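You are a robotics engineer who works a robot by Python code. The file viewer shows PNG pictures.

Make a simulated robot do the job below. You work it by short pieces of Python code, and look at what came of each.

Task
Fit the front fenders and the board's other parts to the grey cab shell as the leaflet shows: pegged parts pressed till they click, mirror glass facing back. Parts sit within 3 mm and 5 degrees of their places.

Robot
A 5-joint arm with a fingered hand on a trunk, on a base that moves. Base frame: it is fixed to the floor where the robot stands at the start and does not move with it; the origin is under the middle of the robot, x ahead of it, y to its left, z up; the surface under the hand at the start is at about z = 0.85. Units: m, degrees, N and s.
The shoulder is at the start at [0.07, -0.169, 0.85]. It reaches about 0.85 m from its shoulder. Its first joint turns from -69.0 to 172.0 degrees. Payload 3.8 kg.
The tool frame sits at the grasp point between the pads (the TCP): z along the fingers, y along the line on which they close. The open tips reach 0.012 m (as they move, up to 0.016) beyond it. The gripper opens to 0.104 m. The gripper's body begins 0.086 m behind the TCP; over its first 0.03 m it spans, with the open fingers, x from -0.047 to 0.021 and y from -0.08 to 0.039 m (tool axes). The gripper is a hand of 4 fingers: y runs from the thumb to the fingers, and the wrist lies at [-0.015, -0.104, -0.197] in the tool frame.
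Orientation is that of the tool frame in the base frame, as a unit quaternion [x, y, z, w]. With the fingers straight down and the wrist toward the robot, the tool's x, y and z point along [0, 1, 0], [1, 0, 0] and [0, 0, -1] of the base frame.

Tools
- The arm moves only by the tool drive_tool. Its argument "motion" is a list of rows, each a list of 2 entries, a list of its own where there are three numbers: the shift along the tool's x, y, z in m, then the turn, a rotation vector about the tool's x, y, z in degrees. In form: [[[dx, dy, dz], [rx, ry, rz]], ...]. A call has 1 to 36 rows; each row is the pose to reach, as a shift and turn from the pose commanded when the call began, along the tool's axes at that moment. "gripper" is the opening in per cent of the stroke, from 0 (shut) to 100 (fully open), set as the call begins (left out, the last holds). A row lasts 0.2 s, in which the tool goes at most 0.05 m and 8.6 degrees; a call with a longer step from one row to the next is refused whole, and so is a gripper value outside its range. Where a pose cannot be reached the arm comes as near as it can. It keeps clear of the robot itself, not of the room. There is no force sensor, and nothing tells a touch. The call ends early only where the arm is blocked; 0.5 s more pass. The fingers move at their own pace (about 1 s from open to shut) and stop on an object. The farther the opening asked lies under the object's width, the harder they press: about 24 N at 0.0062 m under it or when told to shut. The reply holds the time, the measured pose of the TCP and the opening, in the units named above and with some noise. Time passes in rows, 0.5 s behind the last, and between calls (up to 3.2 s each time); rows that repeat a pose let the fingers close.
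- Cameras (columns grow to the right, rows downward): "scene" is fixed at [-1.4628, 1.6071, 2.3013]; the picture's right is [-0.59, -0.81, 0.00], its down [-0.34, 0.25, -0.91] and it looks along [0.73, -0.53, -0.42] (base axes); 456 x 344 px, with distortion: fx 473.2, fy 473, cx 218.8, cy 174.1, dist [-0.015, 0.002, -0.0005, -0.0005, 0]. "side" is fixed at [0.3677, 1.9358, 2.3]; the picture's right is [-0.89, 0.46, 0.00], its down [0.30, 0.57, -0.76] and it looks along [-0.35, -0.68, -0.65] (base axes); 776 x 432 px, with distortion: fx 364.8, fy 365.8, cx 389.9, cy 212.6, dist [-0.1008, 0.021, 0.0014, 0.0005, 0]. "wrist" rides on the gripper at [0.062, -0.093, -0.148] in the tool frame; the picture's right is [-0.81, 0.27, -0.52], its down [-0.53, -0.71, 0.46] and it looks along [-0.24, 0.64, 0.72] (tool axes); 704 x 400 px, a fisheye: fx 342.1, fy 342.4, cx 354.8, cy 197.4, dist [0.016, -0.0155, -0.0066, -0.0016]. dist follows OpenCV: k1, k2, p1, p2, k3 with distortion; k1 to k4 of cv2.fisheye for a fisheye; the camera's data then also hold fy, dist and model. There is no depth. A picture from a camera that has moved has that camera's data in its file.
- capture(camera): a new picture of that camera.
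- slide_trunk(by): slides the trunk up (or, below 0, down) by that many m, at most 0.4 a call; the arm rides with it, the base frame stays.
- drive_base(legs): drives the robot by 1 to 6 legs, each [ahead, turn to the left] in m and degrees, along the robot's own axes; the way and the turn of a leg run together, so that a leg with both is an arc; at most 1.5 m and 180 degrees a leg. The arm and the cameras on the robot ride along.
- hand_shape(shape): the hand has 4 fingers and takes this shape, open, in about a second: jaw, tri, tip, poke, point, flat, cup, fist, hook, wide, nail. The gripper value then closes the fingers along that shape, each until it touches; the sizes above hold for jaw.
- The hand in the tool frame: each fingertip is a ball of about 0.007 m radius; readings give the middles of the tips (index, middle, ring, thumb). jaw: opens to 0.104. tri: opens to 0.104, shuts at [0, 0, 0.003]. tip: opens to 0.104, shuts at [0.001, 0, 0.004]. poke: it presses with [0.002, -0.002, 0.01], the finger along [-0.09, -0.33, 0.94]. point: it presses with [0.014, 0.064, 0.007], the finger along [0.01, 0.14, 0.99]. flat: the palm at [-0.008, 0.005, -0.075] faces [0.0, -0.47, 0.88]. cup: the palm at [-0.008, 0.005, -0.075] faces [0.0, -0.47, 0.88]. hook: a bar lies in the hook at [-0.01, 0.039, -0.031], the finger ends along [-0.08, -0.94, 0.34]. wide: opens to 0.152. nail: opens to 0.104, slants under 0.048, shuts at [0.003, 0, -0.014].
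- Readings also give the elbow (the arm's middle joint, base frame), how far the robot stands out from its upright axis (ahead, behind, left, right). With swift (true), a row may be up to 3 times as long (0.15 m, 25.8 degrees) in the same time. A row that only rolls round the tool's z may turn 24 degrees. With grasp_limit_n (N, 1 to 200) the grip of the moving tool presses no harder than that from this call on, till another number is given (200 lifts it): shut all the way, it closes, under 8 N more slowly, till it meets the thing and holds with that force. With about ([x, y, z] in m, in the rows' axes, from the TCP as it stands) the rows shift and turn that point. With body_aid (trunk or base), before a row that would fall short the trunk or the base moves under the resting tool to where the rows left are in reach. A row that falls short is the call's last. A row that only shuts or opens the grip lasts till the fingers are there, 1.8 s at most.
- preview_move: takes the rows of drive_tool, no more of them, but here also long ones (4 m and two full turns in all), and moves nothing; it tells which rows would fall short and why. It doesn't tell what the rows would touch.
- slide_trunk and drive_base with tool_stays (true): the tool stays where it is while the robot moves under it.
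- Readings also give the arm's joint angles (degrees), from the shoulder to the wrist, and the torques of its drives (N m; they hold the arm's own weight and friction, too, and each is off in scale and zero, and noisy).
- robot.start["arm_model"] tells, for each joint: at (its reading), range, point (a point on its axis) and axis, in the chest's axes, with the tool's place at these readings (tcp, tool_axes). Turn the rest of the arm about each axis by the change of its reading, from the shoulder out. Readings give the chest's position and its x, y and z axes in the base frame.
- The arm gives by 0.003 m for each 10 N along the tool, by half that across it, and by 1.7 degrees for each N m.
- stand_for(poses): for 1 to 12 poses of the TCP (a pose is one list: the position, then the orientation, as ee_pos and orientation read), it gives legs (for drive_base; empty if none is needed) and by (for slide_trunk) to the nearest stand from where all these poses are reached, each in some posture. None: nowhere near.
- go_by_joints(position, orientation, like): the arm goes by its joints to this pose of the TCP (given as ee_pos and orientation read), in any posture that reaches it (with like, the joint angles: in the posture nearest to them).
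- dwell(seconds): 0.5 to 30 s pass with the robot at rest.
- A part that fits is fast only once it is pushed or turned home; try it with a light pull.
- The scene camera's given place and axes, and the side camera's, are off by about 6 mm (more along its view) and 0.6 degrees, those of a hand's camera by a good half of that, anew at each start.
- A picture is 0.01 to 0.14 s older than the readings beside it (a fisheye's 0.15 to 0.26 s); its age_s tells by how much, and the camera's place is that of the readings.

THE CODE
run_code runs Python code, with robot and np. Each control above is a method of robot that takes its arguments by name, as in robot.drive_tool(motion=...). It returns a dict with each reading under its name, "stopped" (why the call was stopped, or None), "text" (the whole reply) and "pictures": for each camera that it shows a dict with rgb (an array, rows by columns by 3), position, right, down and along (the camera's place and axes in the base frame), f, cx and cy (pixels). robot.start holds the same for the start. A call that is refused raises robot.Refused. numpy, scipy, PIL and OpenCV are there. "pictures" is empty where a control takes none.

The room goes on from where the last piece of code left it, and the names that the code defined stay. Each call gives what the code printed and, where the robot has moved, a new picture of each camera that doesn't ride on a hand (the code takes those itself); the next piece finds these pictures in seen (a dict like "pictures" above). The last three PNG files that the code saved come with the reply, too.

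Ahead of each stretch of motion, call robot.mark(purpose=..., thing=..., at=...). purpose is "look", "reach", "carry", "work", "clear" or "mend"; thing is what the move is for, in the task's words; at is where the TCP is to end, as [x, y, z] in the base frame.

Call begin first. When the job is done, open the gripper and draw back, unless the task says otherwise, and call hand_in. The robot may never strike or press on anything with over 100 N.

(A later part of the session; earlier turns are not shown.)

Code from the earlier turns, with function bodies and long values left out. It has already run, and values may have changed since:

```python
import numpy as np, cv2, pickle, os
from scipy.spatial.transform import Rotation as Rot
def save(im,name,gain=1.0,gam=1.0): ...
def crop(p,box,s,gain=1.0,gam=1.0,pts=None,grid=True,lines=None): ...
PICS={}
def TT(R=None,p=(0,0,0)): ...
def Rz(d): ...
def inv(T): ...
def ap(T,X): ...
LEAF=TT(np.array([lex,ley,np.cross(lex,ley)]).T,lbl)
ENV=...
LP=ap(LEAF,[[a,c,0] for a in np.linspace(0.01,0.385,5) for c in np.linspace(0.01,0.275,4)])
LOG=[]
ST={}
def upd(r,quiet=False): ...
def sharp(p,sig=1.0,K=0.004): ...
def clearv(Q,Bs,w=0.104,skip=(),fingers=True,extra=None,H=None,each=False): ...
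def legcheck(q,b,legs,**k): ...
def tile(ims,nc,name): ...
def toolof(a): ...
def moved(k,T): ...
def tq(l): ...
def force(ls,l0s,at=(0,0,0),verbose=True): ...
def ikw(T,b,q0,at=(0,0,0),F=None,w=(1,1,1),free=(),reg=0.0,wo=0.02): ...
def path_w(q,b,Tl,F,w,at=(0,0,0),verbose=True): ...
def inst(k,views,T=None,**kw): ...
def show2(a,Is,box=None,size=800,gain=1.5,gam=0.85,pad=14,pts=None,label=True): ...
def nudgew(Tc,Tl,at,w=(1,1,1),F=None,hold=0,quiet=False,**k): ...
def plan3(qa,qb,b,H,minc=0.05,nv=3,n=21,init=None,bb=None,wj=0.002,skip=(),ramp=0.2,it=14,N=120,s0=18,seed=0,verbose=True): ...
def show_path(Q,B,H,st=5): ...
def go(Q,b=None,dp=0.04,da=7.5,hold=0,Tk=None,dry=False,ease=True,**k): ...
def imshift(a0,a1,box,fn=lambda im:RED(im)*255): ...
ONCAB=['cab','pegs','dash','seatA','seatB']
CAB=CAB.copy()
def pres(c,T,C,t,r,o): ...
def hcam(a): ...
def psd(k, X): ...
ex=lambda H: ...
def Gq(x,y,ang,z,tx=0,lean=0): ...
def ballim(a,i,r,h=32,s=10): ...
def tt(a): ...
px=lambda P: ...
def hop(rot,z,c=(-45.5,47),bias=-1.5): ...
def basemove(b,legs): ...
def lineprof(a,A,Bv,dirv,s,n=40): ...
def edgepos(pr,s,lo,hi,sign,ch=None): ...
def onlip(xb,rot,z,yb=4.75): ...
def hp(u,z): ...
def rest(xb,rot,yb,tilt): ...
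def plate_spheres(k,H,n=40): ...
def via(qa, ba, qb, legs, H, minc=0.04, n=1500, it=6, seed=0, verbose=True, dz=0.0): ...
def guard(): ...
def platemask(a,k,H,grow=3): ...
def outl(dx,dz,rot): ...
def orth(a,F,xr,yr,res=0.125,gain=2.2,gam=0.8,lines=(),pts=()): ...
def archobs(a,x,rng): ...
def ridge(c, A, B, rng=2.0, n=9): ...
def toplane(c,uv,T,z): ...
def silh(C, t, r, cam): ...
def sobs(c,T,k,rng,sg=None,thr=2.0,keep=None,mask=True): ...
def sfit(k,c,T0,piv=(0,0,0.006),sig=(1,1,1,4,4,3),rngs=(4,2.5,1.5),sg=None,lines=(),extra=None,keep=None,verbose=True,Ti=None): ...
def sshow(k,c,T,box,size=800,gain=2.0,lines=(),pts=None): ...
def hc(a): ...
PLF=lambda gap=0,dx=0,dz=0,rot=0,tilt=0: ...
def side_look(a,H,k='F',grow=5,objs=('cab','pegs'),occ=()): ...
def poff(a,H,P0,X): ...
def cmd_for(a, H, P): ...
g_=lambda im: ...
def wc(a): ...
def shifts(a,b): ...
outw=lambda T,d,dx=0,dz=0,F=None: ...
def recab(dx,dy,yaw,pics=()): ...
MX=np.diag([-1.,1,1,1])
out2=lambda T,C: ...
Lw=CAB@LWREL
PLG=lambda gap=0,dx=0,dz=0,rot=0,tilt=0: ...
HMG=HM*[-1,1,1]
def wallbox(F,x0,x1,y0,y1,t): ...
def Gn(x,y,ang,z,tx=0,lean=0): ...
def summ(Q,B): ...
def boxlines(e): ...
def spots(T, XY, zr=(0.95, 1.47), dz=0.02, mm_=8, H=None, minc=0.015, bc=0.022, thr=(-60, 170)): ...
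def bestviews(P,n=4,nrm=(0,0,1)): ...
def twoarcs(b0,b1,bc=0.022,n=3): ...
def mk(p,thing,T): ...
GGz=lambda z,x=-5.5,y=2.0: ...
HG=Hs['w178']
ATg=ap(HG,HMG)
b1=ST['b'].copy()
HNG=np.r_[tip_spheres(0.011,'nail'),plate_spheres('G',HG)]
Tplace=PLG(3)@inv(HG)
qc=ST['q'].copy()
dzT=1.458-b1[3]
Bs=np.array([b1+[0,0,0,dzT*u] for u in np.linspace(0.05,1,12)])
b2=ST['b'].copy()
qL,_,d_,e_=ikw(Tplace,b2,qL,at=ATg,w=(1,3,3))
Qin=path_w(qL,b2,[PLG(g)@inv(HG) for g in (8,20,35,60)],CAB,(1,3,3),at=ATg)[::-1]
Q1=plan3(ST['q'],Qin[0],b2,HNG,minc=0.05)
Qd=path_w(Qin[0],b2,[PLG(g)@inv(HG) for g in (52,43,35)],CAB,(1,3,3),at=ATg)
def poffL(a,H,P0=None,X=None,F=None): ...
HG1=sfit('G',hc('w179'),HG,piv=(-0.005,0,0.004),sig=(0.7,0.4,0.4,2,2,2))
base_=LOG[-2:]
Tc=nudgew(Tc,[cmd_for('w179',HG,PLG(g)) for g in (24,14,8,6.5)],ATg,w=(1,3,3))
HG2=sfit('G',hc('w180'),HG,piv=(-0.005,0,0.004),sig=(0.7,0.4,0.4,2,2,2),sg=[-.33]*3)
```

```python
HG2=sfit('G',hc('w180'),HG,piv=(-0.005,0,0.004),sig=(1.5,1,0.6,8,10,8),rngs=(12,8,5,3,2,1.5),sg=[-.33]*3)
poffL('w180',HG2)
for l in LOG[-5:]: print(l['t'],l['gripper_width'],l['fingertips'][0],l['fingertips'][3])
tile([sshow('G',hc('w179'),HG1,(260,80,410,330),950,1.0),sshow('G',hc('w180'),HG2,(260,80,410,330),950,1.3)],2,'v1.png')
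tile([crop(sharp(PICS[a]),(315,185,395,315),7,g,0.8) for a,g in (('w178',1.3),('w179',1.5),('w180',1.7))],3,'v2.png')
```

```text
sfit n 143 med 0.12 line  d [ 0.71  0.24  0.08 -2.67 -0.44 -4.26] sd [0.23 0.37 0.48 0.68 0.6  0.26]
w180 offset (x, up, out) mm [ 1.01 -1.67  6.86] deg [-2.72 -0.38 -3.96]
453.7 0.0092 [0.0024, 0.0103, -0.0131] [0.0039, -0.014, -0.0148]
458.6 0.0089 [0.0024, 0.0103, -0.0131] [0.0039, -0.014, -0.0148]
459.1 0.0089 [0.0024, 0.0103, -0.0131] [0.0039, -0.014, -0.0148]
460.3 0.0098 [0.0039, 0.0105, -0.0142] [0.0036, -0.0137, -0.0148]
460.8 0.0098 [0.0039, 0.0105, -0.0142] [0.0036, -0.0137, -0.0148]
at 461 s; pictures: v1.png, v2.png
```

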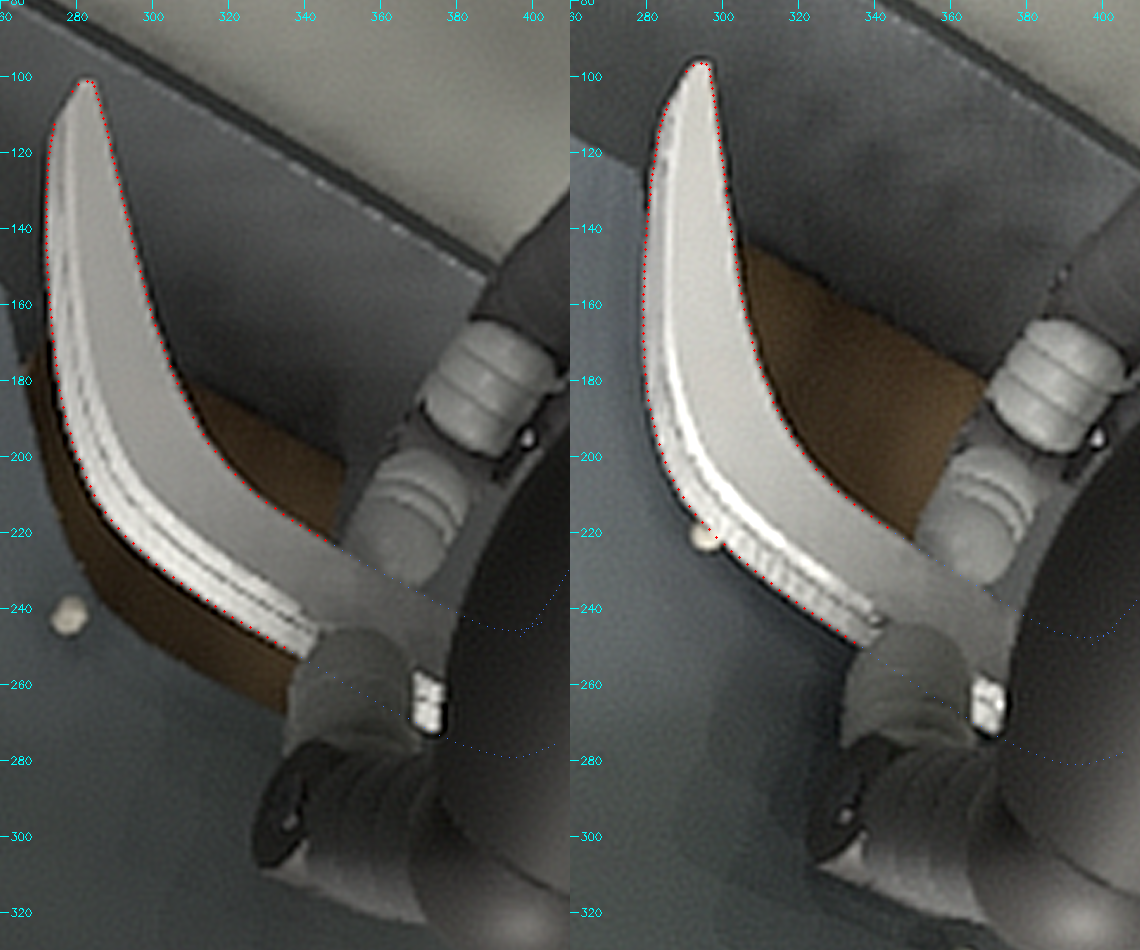

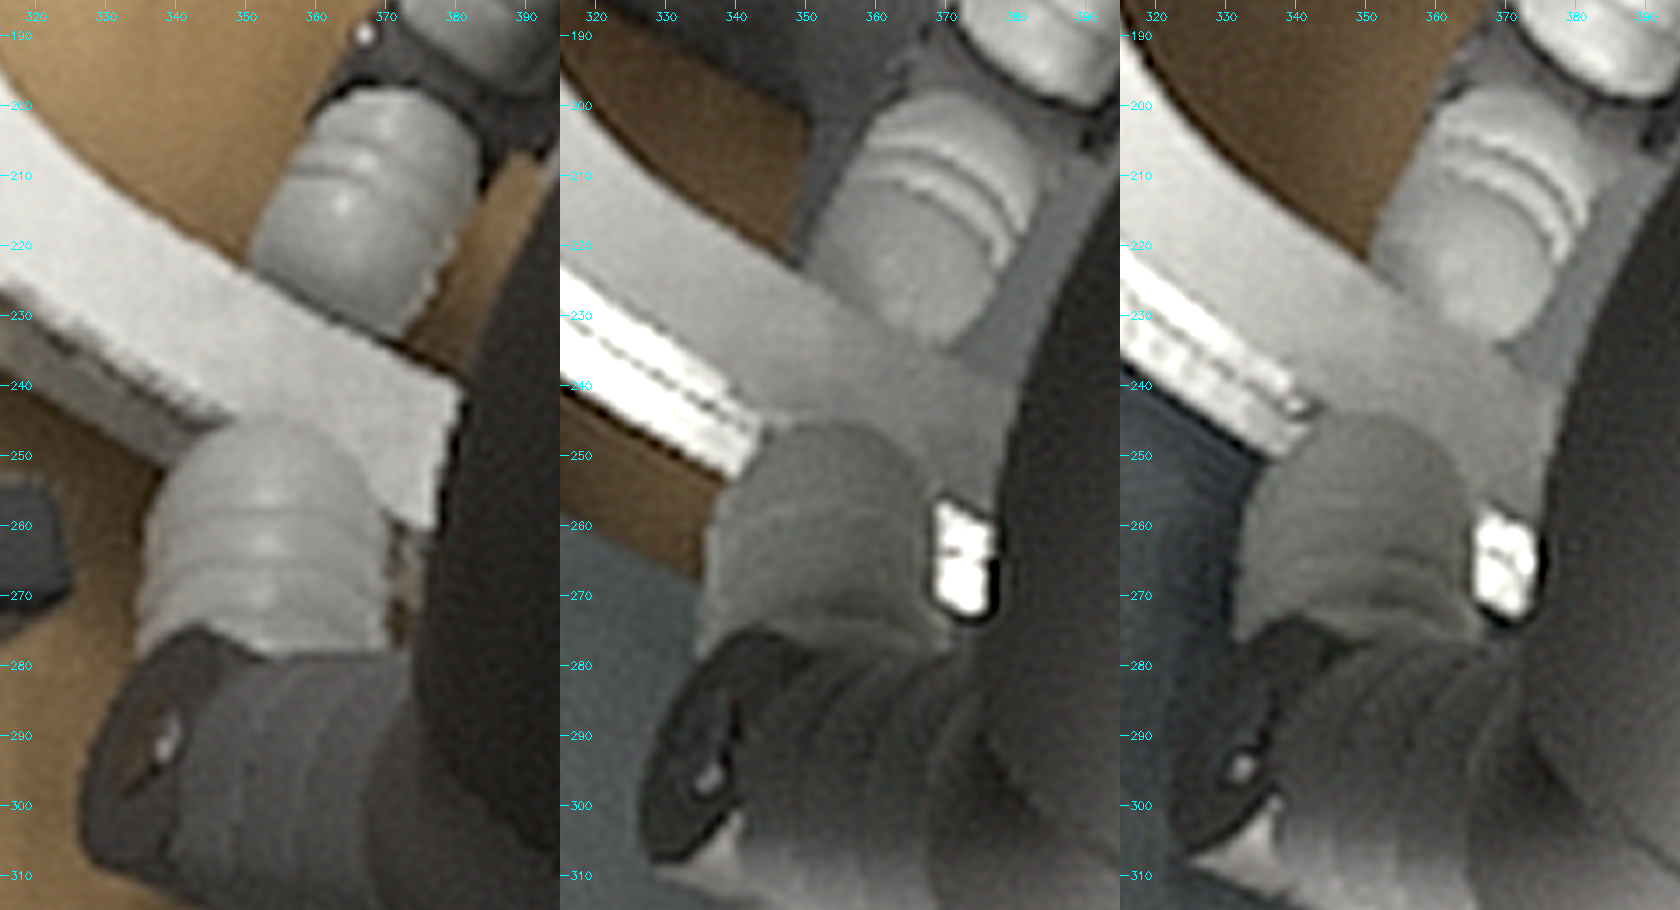

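```python
HG=HG2; ATg=ap(HG,HMG)
Tc=nudgew(Tc,[cmd_for('w180',HG,PLG(6.6,tilt=-2.5)),cmd_for('w180',HG,PLG(5.6,tilt=-2.5))],ATg,w=(1,3,3))
side_look('w181',HG,k='G')
poffL('w181',HG)
HG2=sfit('G',hc('w181'),HG,piv=(-0.005,0,0.004),sig=(1.5,1,0.4,5,5,6),rngs=(6,3,2,1.5),sg=[-.33]*3)
poffL('w181',HG2); force(LOG[-2:],base_,ATg)
tile([sshow('G',hc('w181'),HG2,(260,80,410,330),950,1.3)],2,'v1.png')
```

```text
end q [  -6.8   37.2   78.2 -106.8  -50.9] mm 0.00 deg [-0.62 -0.01  0.02]
nudge t 462.1 None w 0.0105 tq [ 2.9  12.3   5.01 -0.5  -0.07] []
cam w181 coarse 0.77 [-2.  -0.9 -0.2 -2.5  0.7 -2.3] [474, 124]
w181 offset (x, up, out) mm [-0.38  0.32  5.07] deg [-1.77  0.17 -0.31]
 sfit n 142 med 0.11 line  d [-0.28 -0.58  0.74  1.96  0.54  2.49] sd [0.22 0.54 0.81 0.67 0.64 0.28]
w181 offset (x, up, out) mm [-0.7   0.32  5.72] deg [0.2  0.68 2.17]
t 462.6 hand pushes (cab axes) [ 0.8 -4.3  0.8] res [ 0.14  0.22 -0.12  0.    0.04]
at 463 s; pictures: scene, side, v1.png
```

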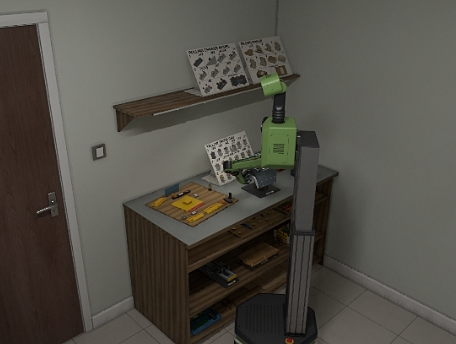

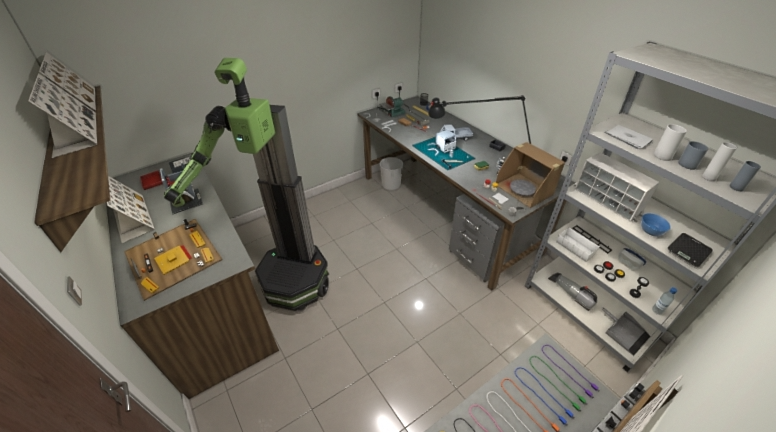

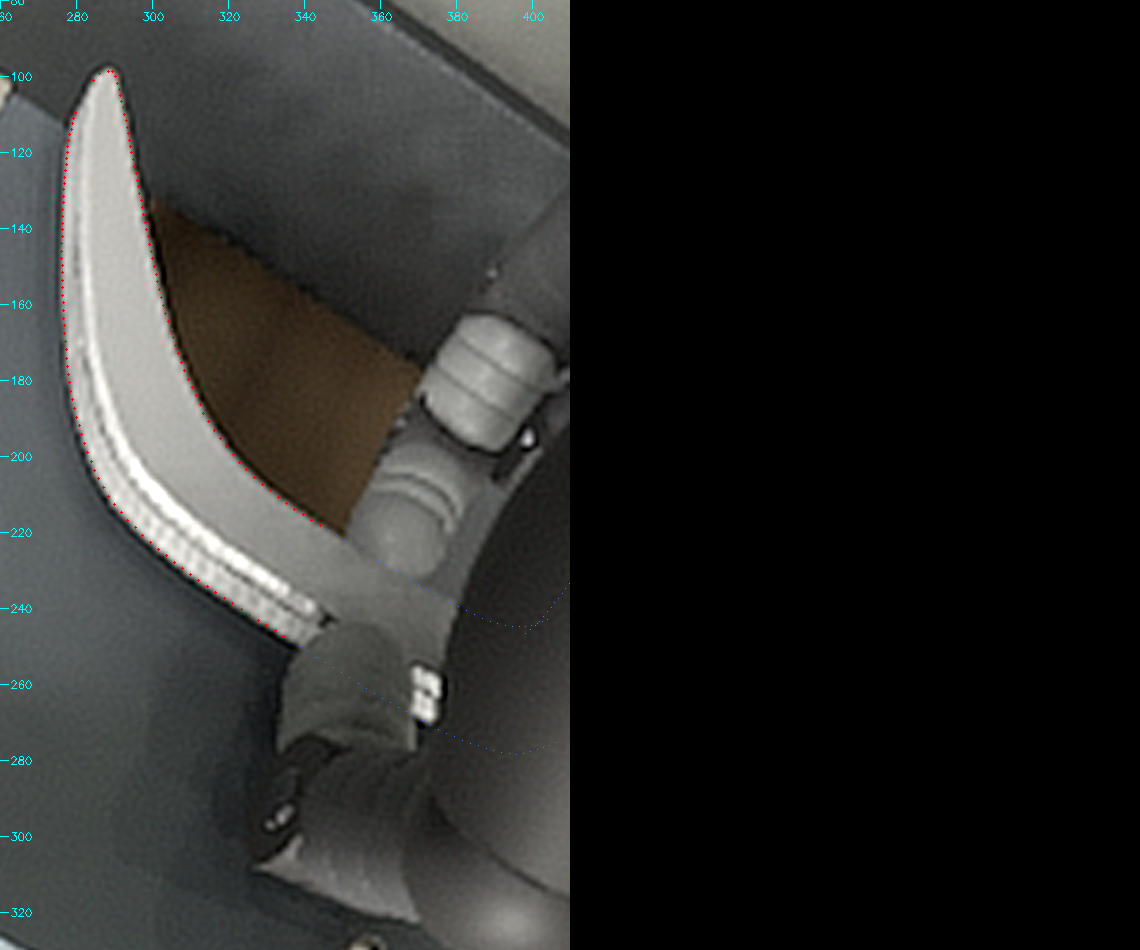

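```python
HG=HG2; ATg=ap(HG,HMG)
Tc=nudgew(Tc,[cmd_for('w181',HG,PLG(5.6,tilt=0.2,rot=0.2))],ATg,w=(1,3,3))
side_look('w182',HG,k='G')
poffL('w182',HG)
HG2=sfit('G',hc('w182'),HG,piv=(-0.005,0,0.004),sig=(1.5,1,0.4,5,5,6),rngs=(6,3,2,1.5),sg=[-.33]*3)
poffL('w182',HG2); force(LOG[-2:],base_,ATg); print((Tc[:3,3]-toolof('w182')[:3,3])@Lw[:3,:3]*1000)
tile([sshow('G',hc('w182'),HG2,(260,80,410,330),950,1.3)],2,'v1.png')
```

```text
end q [  -7.4   37.4   79.  -106.5  -48.7] mm 0.00 deg [ 0.14  0.   -0.  ]
nudge t 463.0 None w 0.0106 tq [ 2.57 12.03  5.18 -0.57 -0.02] []
cam w182 coarse 0.78 [-0.5 -0.9  0.3 -3.8  0.3 -4. ] [465, 120]
w182 offset (x, up, out) mm [-0.03  0.3   5.52] deg [0.09 0.26 0.77]
 sfit n 143 med 0.13 line  d [-0.04  0.15  0.28  0.84  1.05  0.98] sd [0.22 0.4  0.55 0.67 0.58 0.29]
w182 offset (x, up, out) mm [-0.14  0.68  5.63] deg [0.96 1.29 1.76]
t 463.5 hand pushes (cab axes) [ 0.4 -4.2  0.6] res [-0.03  0.26  0.03  0.01  0.05]
[-0.5082 -0.3591  0.0741]
at 463 s; pictures: scene, side, v1.png
```

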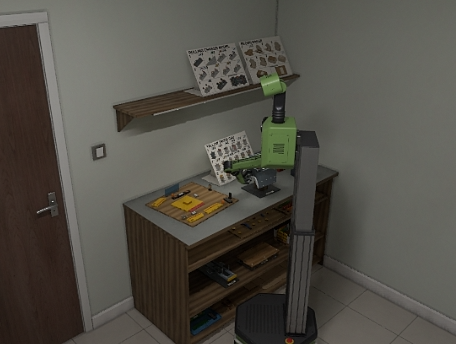

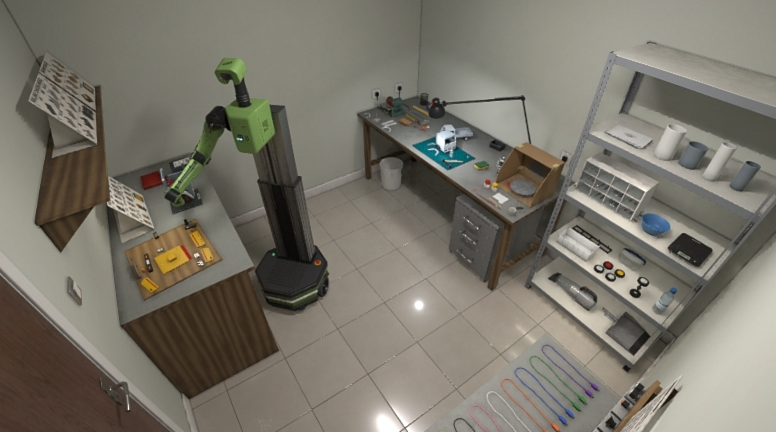

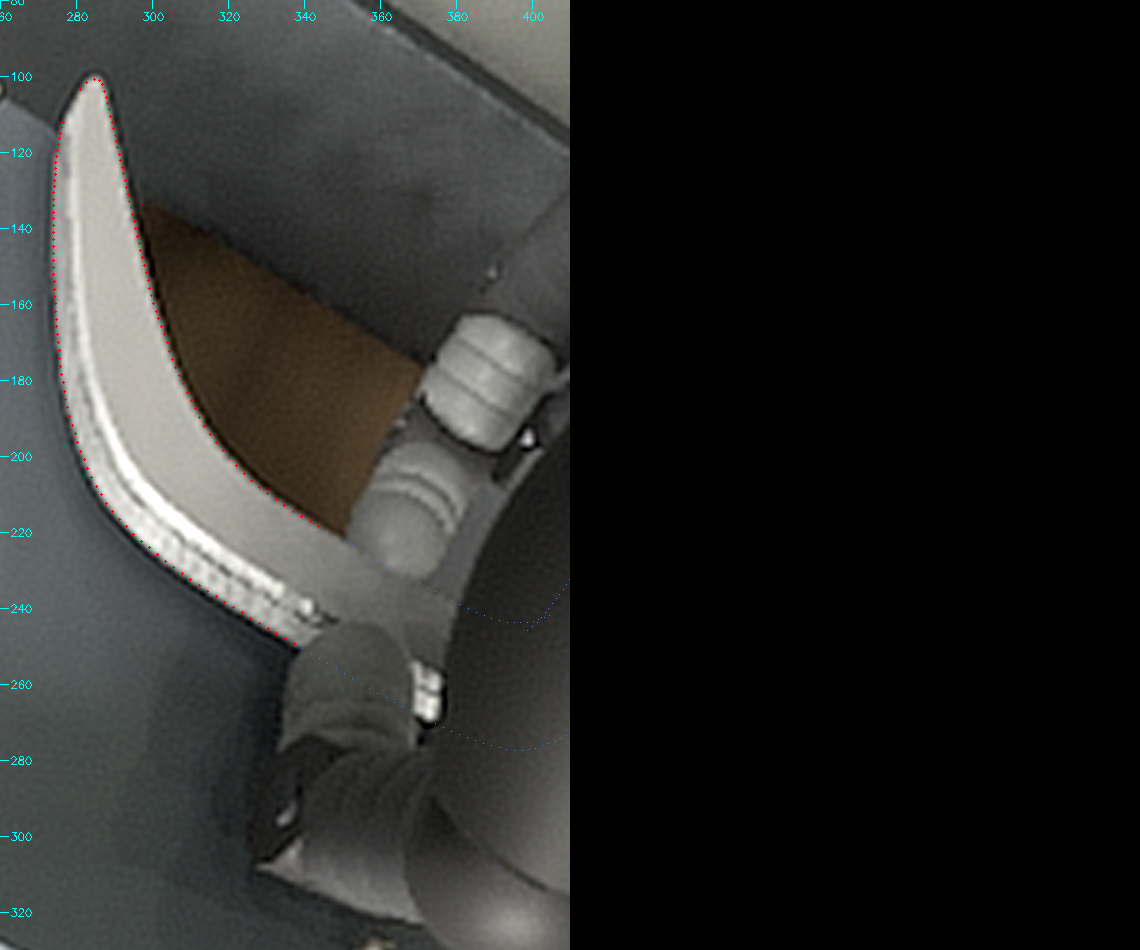

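```python
HG=HG2; ATg=ap(HG,HMG)
Tc=nudgew(Tc,[cmd_for('w182',HG,PLG(5.4,tilt=0.8,rot=0.7,dz=0.2)),cmd_for('w182',HG,PLG(3.2,tilt=0.8,rot=0.7,dz=0.2))],ATg,w=(1,3,3))
side_look('w183',HG,k='G')
poffL('w183',HG)
HG2=sfit('G',hc('w183'),HG,piv=(-0.005,0,0.004),sig=(1.5,0.4,2,5,5,6),rngs=(6,3,2,1.5),sg=[-.33]*3)
poffL('w183',HG2); force(LOG[-2:],base_,ATg); print((Tc[:3,3]-toolof('w183')[:3,3])@Lw[:3,:3]*1000)
def shiftsG(a,b): print('tip',imshift(a,b,(274,94,300,125),fn=g_),'bend',imshift(a,b,(275,185,335,240),fn=g_),'index',imshift(a,b,(358,165,402,225),fn=g_),'thumb',imshift(a,b,(322,255,366,312),fn=g_))
shiftsG('w182','w183')
tile([sshow('G',hc('w183'),HG2,(260,80,410,330),950,1.3)],2,'v1.png')
```

```text
end q [  -7.3   37.6   78.4 -106.4  -47.2] mm 0.00 deg [-0.52 -0.01  0.02]
nudge t 464.2 None w 0.011 tq [ 2.15 12.63  3.72 -0.33 -0.07] []
cam w183 coarse 0.78 [-0.7 -0.3 -0.5 -3.1  0.  -1.8] [445, 93]
w183 offset (x, up, out) mm [-0.07 -0.16  4.34] deg [ 1.29 -0.26  0.65]
 sfit n 144 med 0.13 line  d [ 0.03  0.23  1.   -0.37  3.29  1.13] sd [0.2  0.44 0.65 0.68 0.62 0.27]
w183 offset (x, up, out) mm [-0.27  0.23  4.81] deg [0.99 3.02 1.81]
t 464.7 hand pushes (cab axes) [ 1.  -7.4 -1.6] res [ 0.47  0.31 -0.42 -0.01  0.07]
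[-0.485  -0.0074 -1.0091]
tip (array([-4.2,  3.1]), 0.99) bend (array([-2.6,  0.2]), 0.99) index (array([-0. , -0.1]), 1.0) thumb (array([-0.2, -0. ]), 0.99)
at 465 s; pictures: scene, side, v1.png
```

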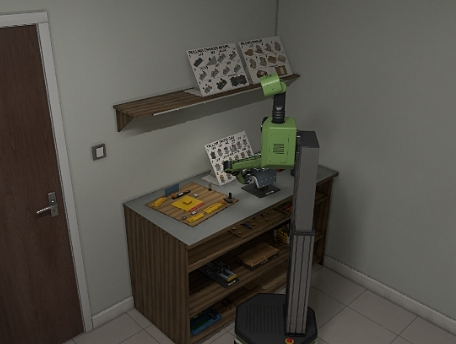

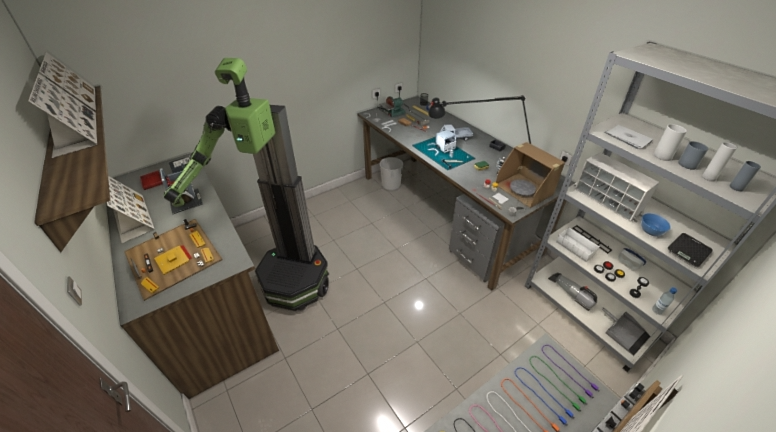

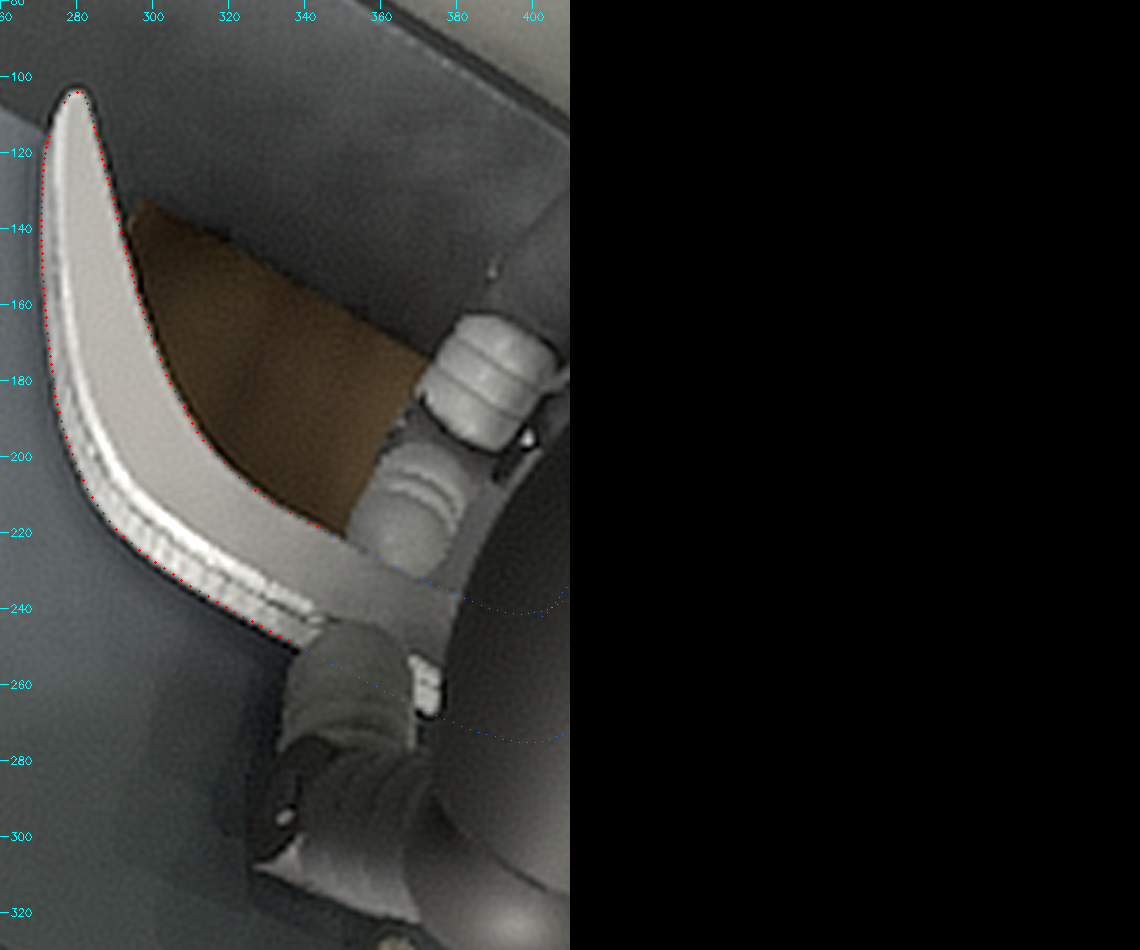

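```python
HGa=HG.copy()
def piv(T,F,c,rot=0,d=(0,0,0)):
    # turn a pose about the wall's normal through c (mm, wall frame) and shift it (mm, wall frame)
    A=F@TT(None,np.array(c)/1000); return TT(None,F[:3,:3]@np.array(d)/1000)@A@TT(Rz(rot),[0,0,0])@inv(A)@T
Tk0=Tc.copy()
Tc=nudgew(Tc,[piv(Tk0,Lw,(21.2,-7.3,0),-1.0,(0.2,0.1,0.5)),piv(Tk0,Lw,(21.2,-7.3,0),-2.0,(0.4,0.3,0.5)),piv(Tk0,Lw,(21.2,-7.3,0),-2.6,(0.5,0.4,0.3))],ATg,w=(1,3,3))
side_look('w184',HG2,k='G')
poffL('w184',HG2)
HG3=sfit('G',hc('w184'),HG2,piv=(-0.005,0,0.004),sig=(1.5,0.4,1,5,5,6),rngs=(6,3,2,1.5),sg=[-.33]*3)
poffL('w184',HG3); force(LOG[-2:],base_,ATg); print((Tc[:3,3]-toolof('w184')[:3,3])@Lw[:3,:3]*1000)
shiftsG('w183','w184')
tile([sshow('G',hc('w184'),HG3,(260,80,410,330),950,1.3)],2,'v1.png')
```

```text
end q [  -8.7   38.    80.6 -106.   -44.6] mm 0.00 deg [ 0.35  0.01 -0.01]
nudge t 465.5 None w 0.0108 tq [ 3.41 10.66  4.92 -0.19  0.05] []
cam w184 coarse 0.76 [-2.2 -0.2 -0.7 -1.6 -0.1 -2.5] [420, 111]
w184 offset (x, up, out) mm [0.18 0.89 2.94] deg [ 0.75  3.   -0.99]
 sfit n 142 med 0.10 line  d [-0.4   0.21 -0.28 -0.32 -2.42  1.11] sd [0.21 0.38 0.56 0.68 0.61 0.25]
w184 offset (x, up, out) mm [-0.03  1.27  3.08] deg [0.37 0.58 0.12]
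t 466.0 hand pushes (cab axes) [ 0.  -2.6 -1.8] res [ 0.5   0.11 -0.43 -0.02  0.04]
[-0.2945  0.7321  1.1553]
tip (array([-0.1, -2.7]), 1.0) bend (array([0.8, 0.4]), 0.99) index (array([-0. ,  0.1]), 0.99) thumb (array([0.5, 0.5]), 0.98)
at 466 s; pictures: scene, side, v1.png
```

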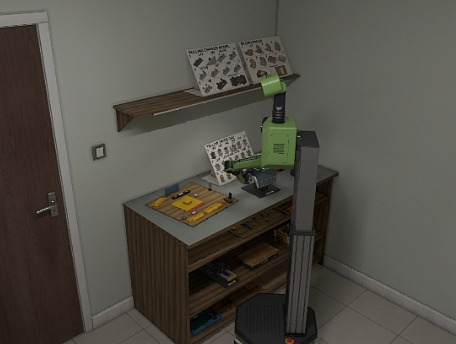

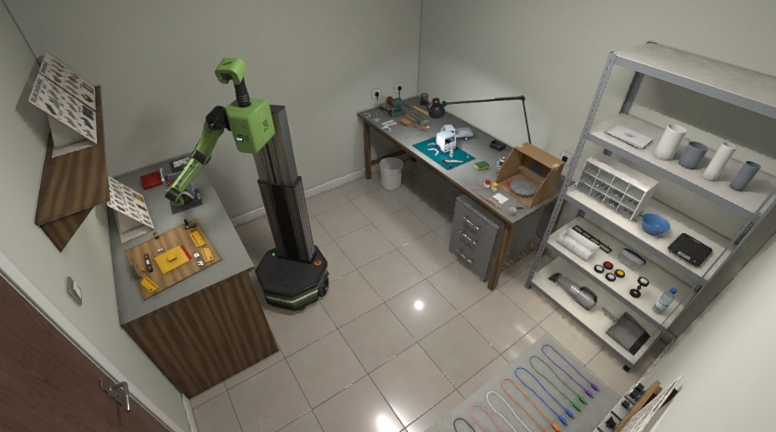

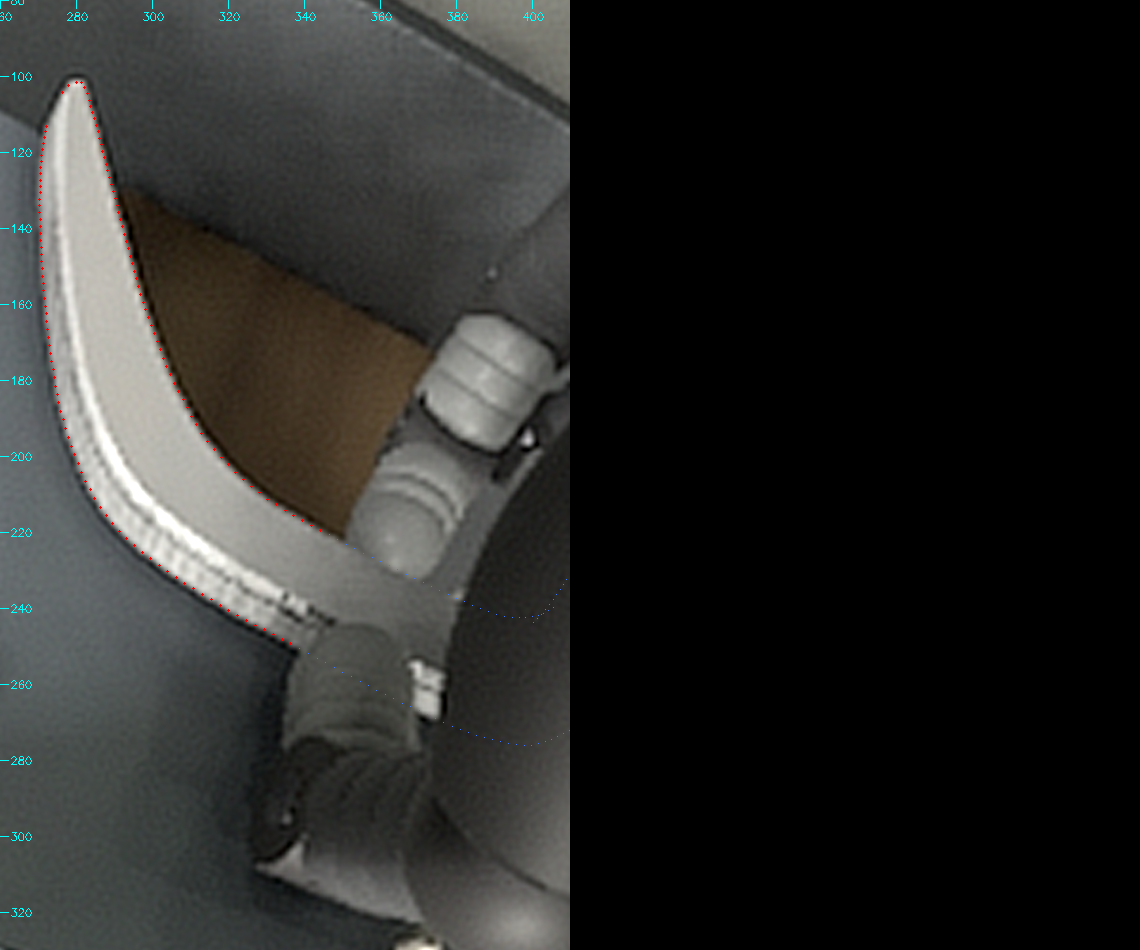

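```python
mk('work','left front fender',PLG()@inv(HG3))
HG=HG3; ATg=ap(HG,HMG); base2=LOG[-2:]; Tk0=Tc.copy()
Tc=nudgew(Tc,[outw(Tk0,-2.5,0,-0.3,F=Lw),outw(Tk0,-5.5,0,-0.3,F=Lw)],ATg,w=(1,3,3))
side_look('w185',HG,k='G')
poffL('w185',HG)
HG3=sfit('G',hc('w185'),HG,piv=(-0.005,0,0.004),sig=(1.5,0.4,1.5,5,5,6),rngs=(6,3,2,1.5),sg=[-.33]*3)
poffL('w185',HG3); force(LOG[-2:],base2,ATg); print((Tc[:3,3]-toolof('w185')[:3,3])@Lw[:3,:3]*1000)
shiftsG('w184','w185')
tile([sshow('G',hc('w185'),HG3,(260,80,410,330),950,1.3)],2,'v1.png')
```

```text
end q [  -9.1   38.3   80.2 -105.6  -44.6] mm 0.00 deg [-0.5  -0.01  0.02]
nudge t 466.9 None w 0.0112 tq [ 0.41 14.27  3.56 -0.75 -0.12] []
cam w185 coarse 0.76 [-0.8  0.2  0.7 -2.3  1.  -2.5] [425, 99]
w185 offset (x, up, out) mm [0.24 2.2  1.83] deg [0.78 0.7  0.14]
 sfit n 142 med 0.11 line  d [ 0.04 -0.28  0.28  0.13 -0.5  -0.09] sd [0.22 0.44 0.64 0.68 0.62 0.27]
w185 offset (x, up, out) mm [0.31 1.91 2.18] deg [0.89 0.2  0.05]
t 467.4 hand pushes (cab axes) [ 0.6 -8.4  2. ] res [-0.75  0.46  0.66  0.03  0.06]
[-0.5456 -0.4721 -3.1118]
tip (array([ 0.8, -1.3]), 1.0) bend (array([ 0.7, -0.9]), 0.99) index (array([ 0.2, -0.6]), 0.99) thumb (array([ 0.6, -0.5]), 0.99)
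at 467 s; pictures: scene, side, v1.png
```

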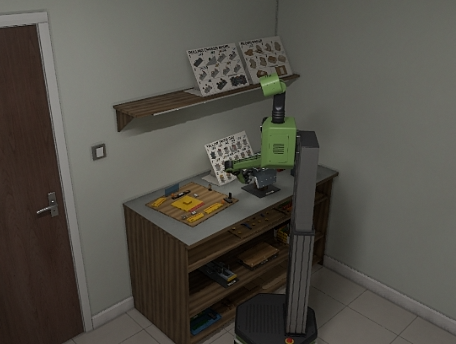

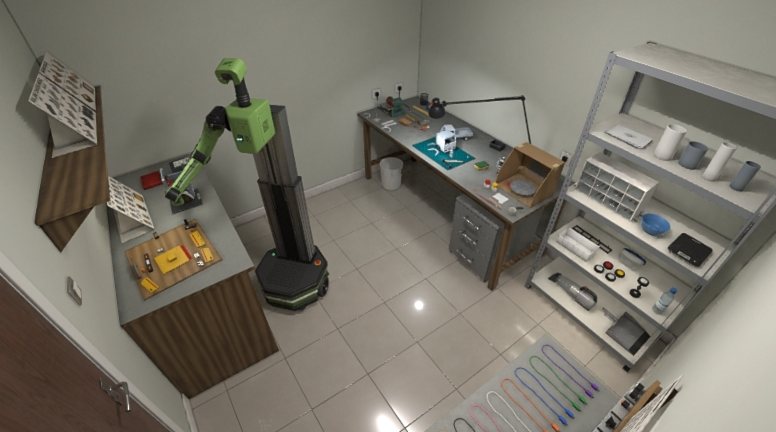

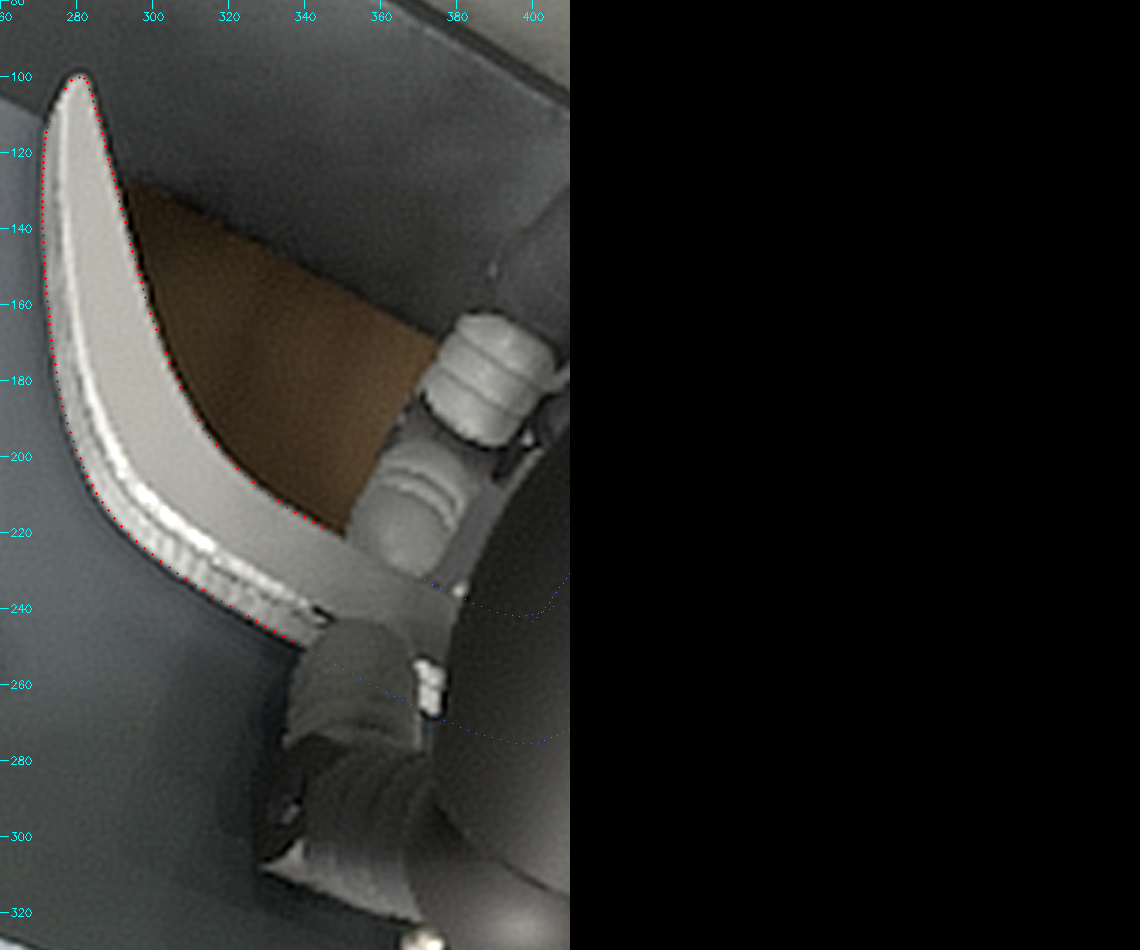

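```python
P185=toolof('w185')@HG3
Tc=nudgew(Tc,[outw(Tk0,-2.0,0,0.2,F=Lw),outw(Tk0,0.5,0,0.4,F=Lw)],ATg,w=(1,3,3))
side_look('w186',HG,k='G')
poffL('w186',HG)
HG4=sfit('G',hc('w186'),HG3,piv=(-0.005,0,0.004),sig=(1.5,0.4,1.5,5,5,6),rngs=(6,3,2,1.5),sg=[-.33]*3)
poffL('w186',HG4); force(LOG[-2:],base2,ATg); print((Tc[:3,3]-toolof('w186')[:3,3])@Lw[:3,:3]*1000)
shiftsG('w185','w186'); print('peg',imshift('w185','w186',(235,235,265,265),fn=g_),'wall corner',imshift('w185','w186',(245,92,268,122),fn=g_))
tile([crop(sharp(PICS[a]),(230,80,410,330),3.8,1.3,0.8) for a in ('w185','w186')],2,'v1.png')
```

```text
end q [  -8.7   38.    80.7 -106.2  -44.6] mm 0.00 deg [ 0.01  0.   -0.  ]
nudge t 468.6 None w 0.0101 tq [ 5.24  9.27  5.98  0.16 -0.07] []
cam w186 coarse 0.77 [-1.1 -0.7  0.2 -2.8 -0.1 -2.4] [412, 108]
w186 offset (x, up, out) mm [-0.03  1.46  3.68] deg [ 0.18  0.53 -0.03]
 sfit n 143 med 0.10 line  d [ 0.15  0.18 -2.47  0.28  0.21  0.33] sd [0.22 0.41 0.62 0.68 0.62 0.28]
w186 offset (x, up, out) mm [0.18 1.44 1.53] deg [0.57 0.23 0.2 ]
t 469.1 hand pushes (cab axes) [1.2 3.8 0.2] res [-0.24 -0.36  0.21  0.01 -0.07]
[-0.2999  0.9449  1.0655]
tip (array([-2.7,  3.7]), 1.0) bend (array([-2.5,  2.9]), 0.99) index (array([-0.3,  0.8]), 0.99) thumb (array([-1. ,  0.9]), 0.99)
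peg (array([-1.9,  2.8]), 0.98) wall corner (array([-2.3,  3.9]), 0.99)
at 469 s; pictures: scene, side, v1.png
```

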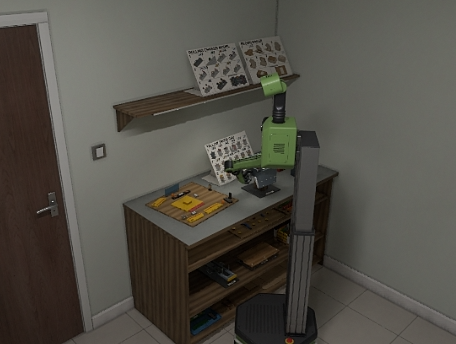

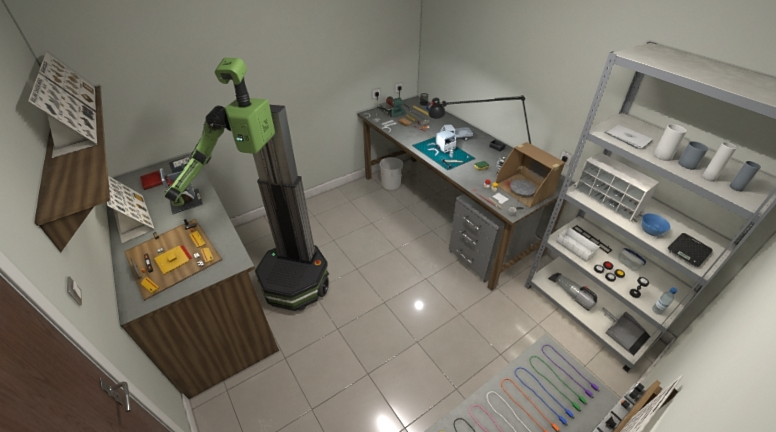

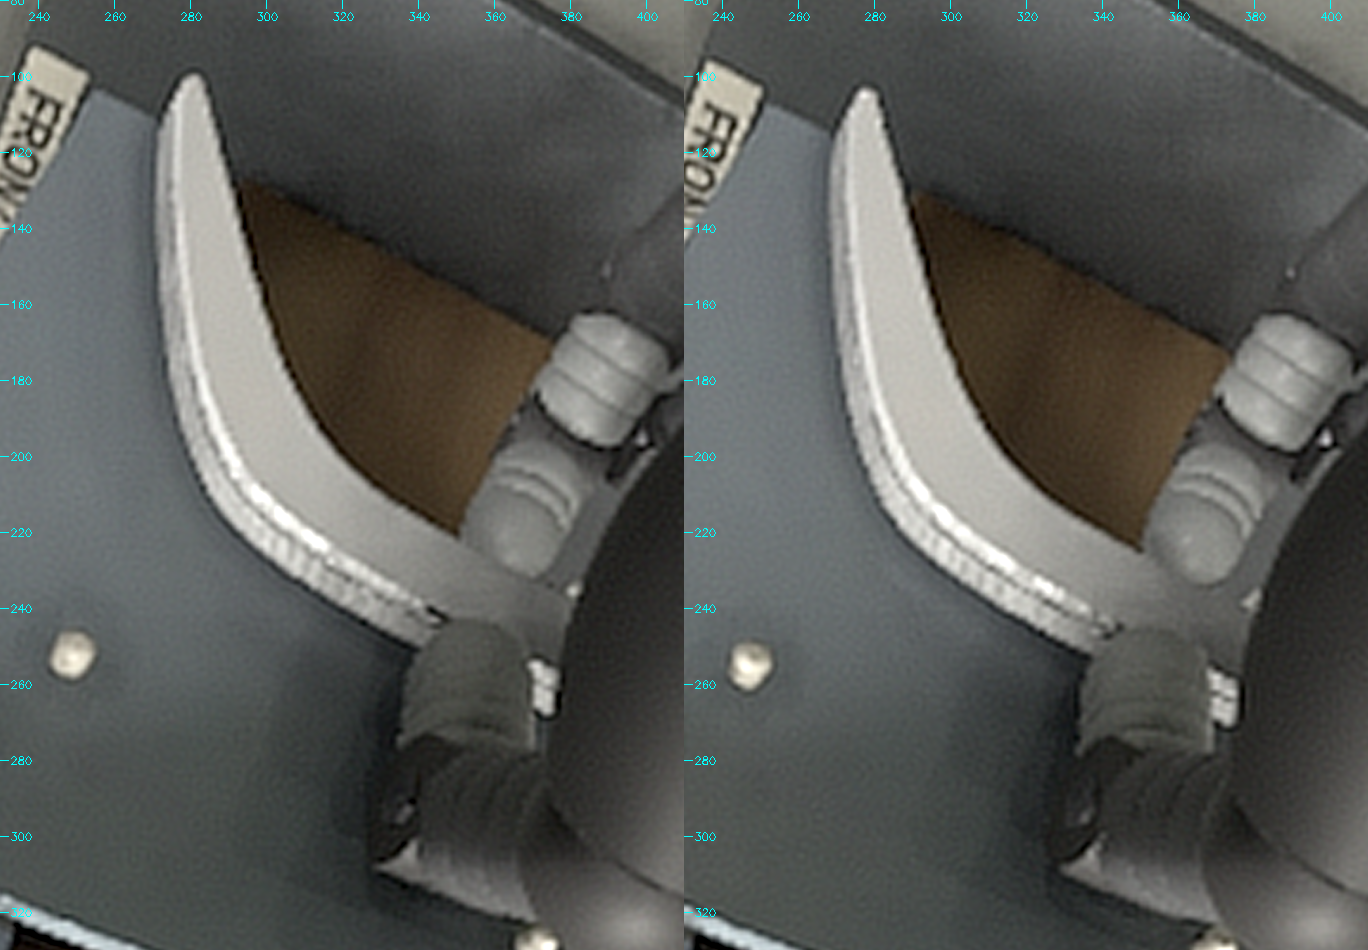

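```python
PF2=PLG(0,-0.2,0.3,0.1); moved('F2',PF2@MX); ONCAB.append('F2')
ENV['a_F2']=wallbox(Lw,-42,36,-12,6,9); ENV['a_F2a']=wallbox(Lw,30,68,-62,-3,9); ENV['a_F2b']=wallbox(Lw,-68,-32,-64,-3,9)
LF=inv(TT(None,[0,0,-0.015])@ENV['leaf'][0]); print(LF.round(3))
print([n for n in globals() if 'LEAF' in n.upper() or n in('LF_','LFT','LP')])
for xy in [(-0.1,0.0),(0.05,-0.09),(0.15,-0.09),(0.1,0.05)]:
    print(xy,bestviews(ap(LF,[*xy,0]),6,LF[:3,2]))
```

```text
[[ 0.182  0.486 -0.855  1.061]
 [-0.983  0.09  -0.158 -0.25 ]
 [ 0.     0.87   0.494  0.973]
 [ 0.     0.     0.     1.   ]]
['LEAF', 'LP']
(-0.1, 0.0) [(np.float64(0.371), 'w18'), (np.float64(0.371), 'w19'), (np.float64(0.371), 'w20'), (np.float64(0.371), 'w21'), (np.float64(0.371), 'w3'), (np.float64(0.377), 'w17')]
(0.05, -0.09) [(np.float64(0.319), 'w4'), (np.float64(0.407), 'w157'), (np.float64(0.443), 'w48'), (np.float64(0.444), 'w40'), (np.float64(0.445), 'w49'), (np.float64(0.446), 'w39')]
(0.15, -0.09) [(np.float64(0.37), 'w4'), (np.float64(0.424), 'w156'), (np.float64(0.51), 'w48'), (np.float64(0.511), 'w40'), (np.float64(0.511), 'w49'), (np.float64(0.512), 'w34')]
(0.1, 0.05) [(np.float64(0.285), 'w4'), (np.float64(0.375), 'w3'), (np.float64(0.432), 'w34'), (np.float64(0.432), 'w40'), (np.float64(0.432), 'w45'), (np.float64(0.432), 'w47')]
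at 469 s; pictures: none, as the robot has not moved
```

```python
print(LEAF if np.size(LEAF)<30 else np.shape(LEAF), np.shape(LP))
ims=[orth(a,LF,(-215,215),(-160,160),res=0.45,gain=1.15,gam=1.0) for a in ('w4','w3','w157','w18')]
tile(ims,2,'v1.png')
```

```text
[[ 0.1822  0.4856 -0.855   0.926 ]
 [-0.9833  0.09   -0.1585 -0.0716]
 [ 0.      0.8695  0.4939  0.857 ]
 [ 0.      0.      0.      1.    ]] (20, 3)
at 469 s; pictures: v1.png
```

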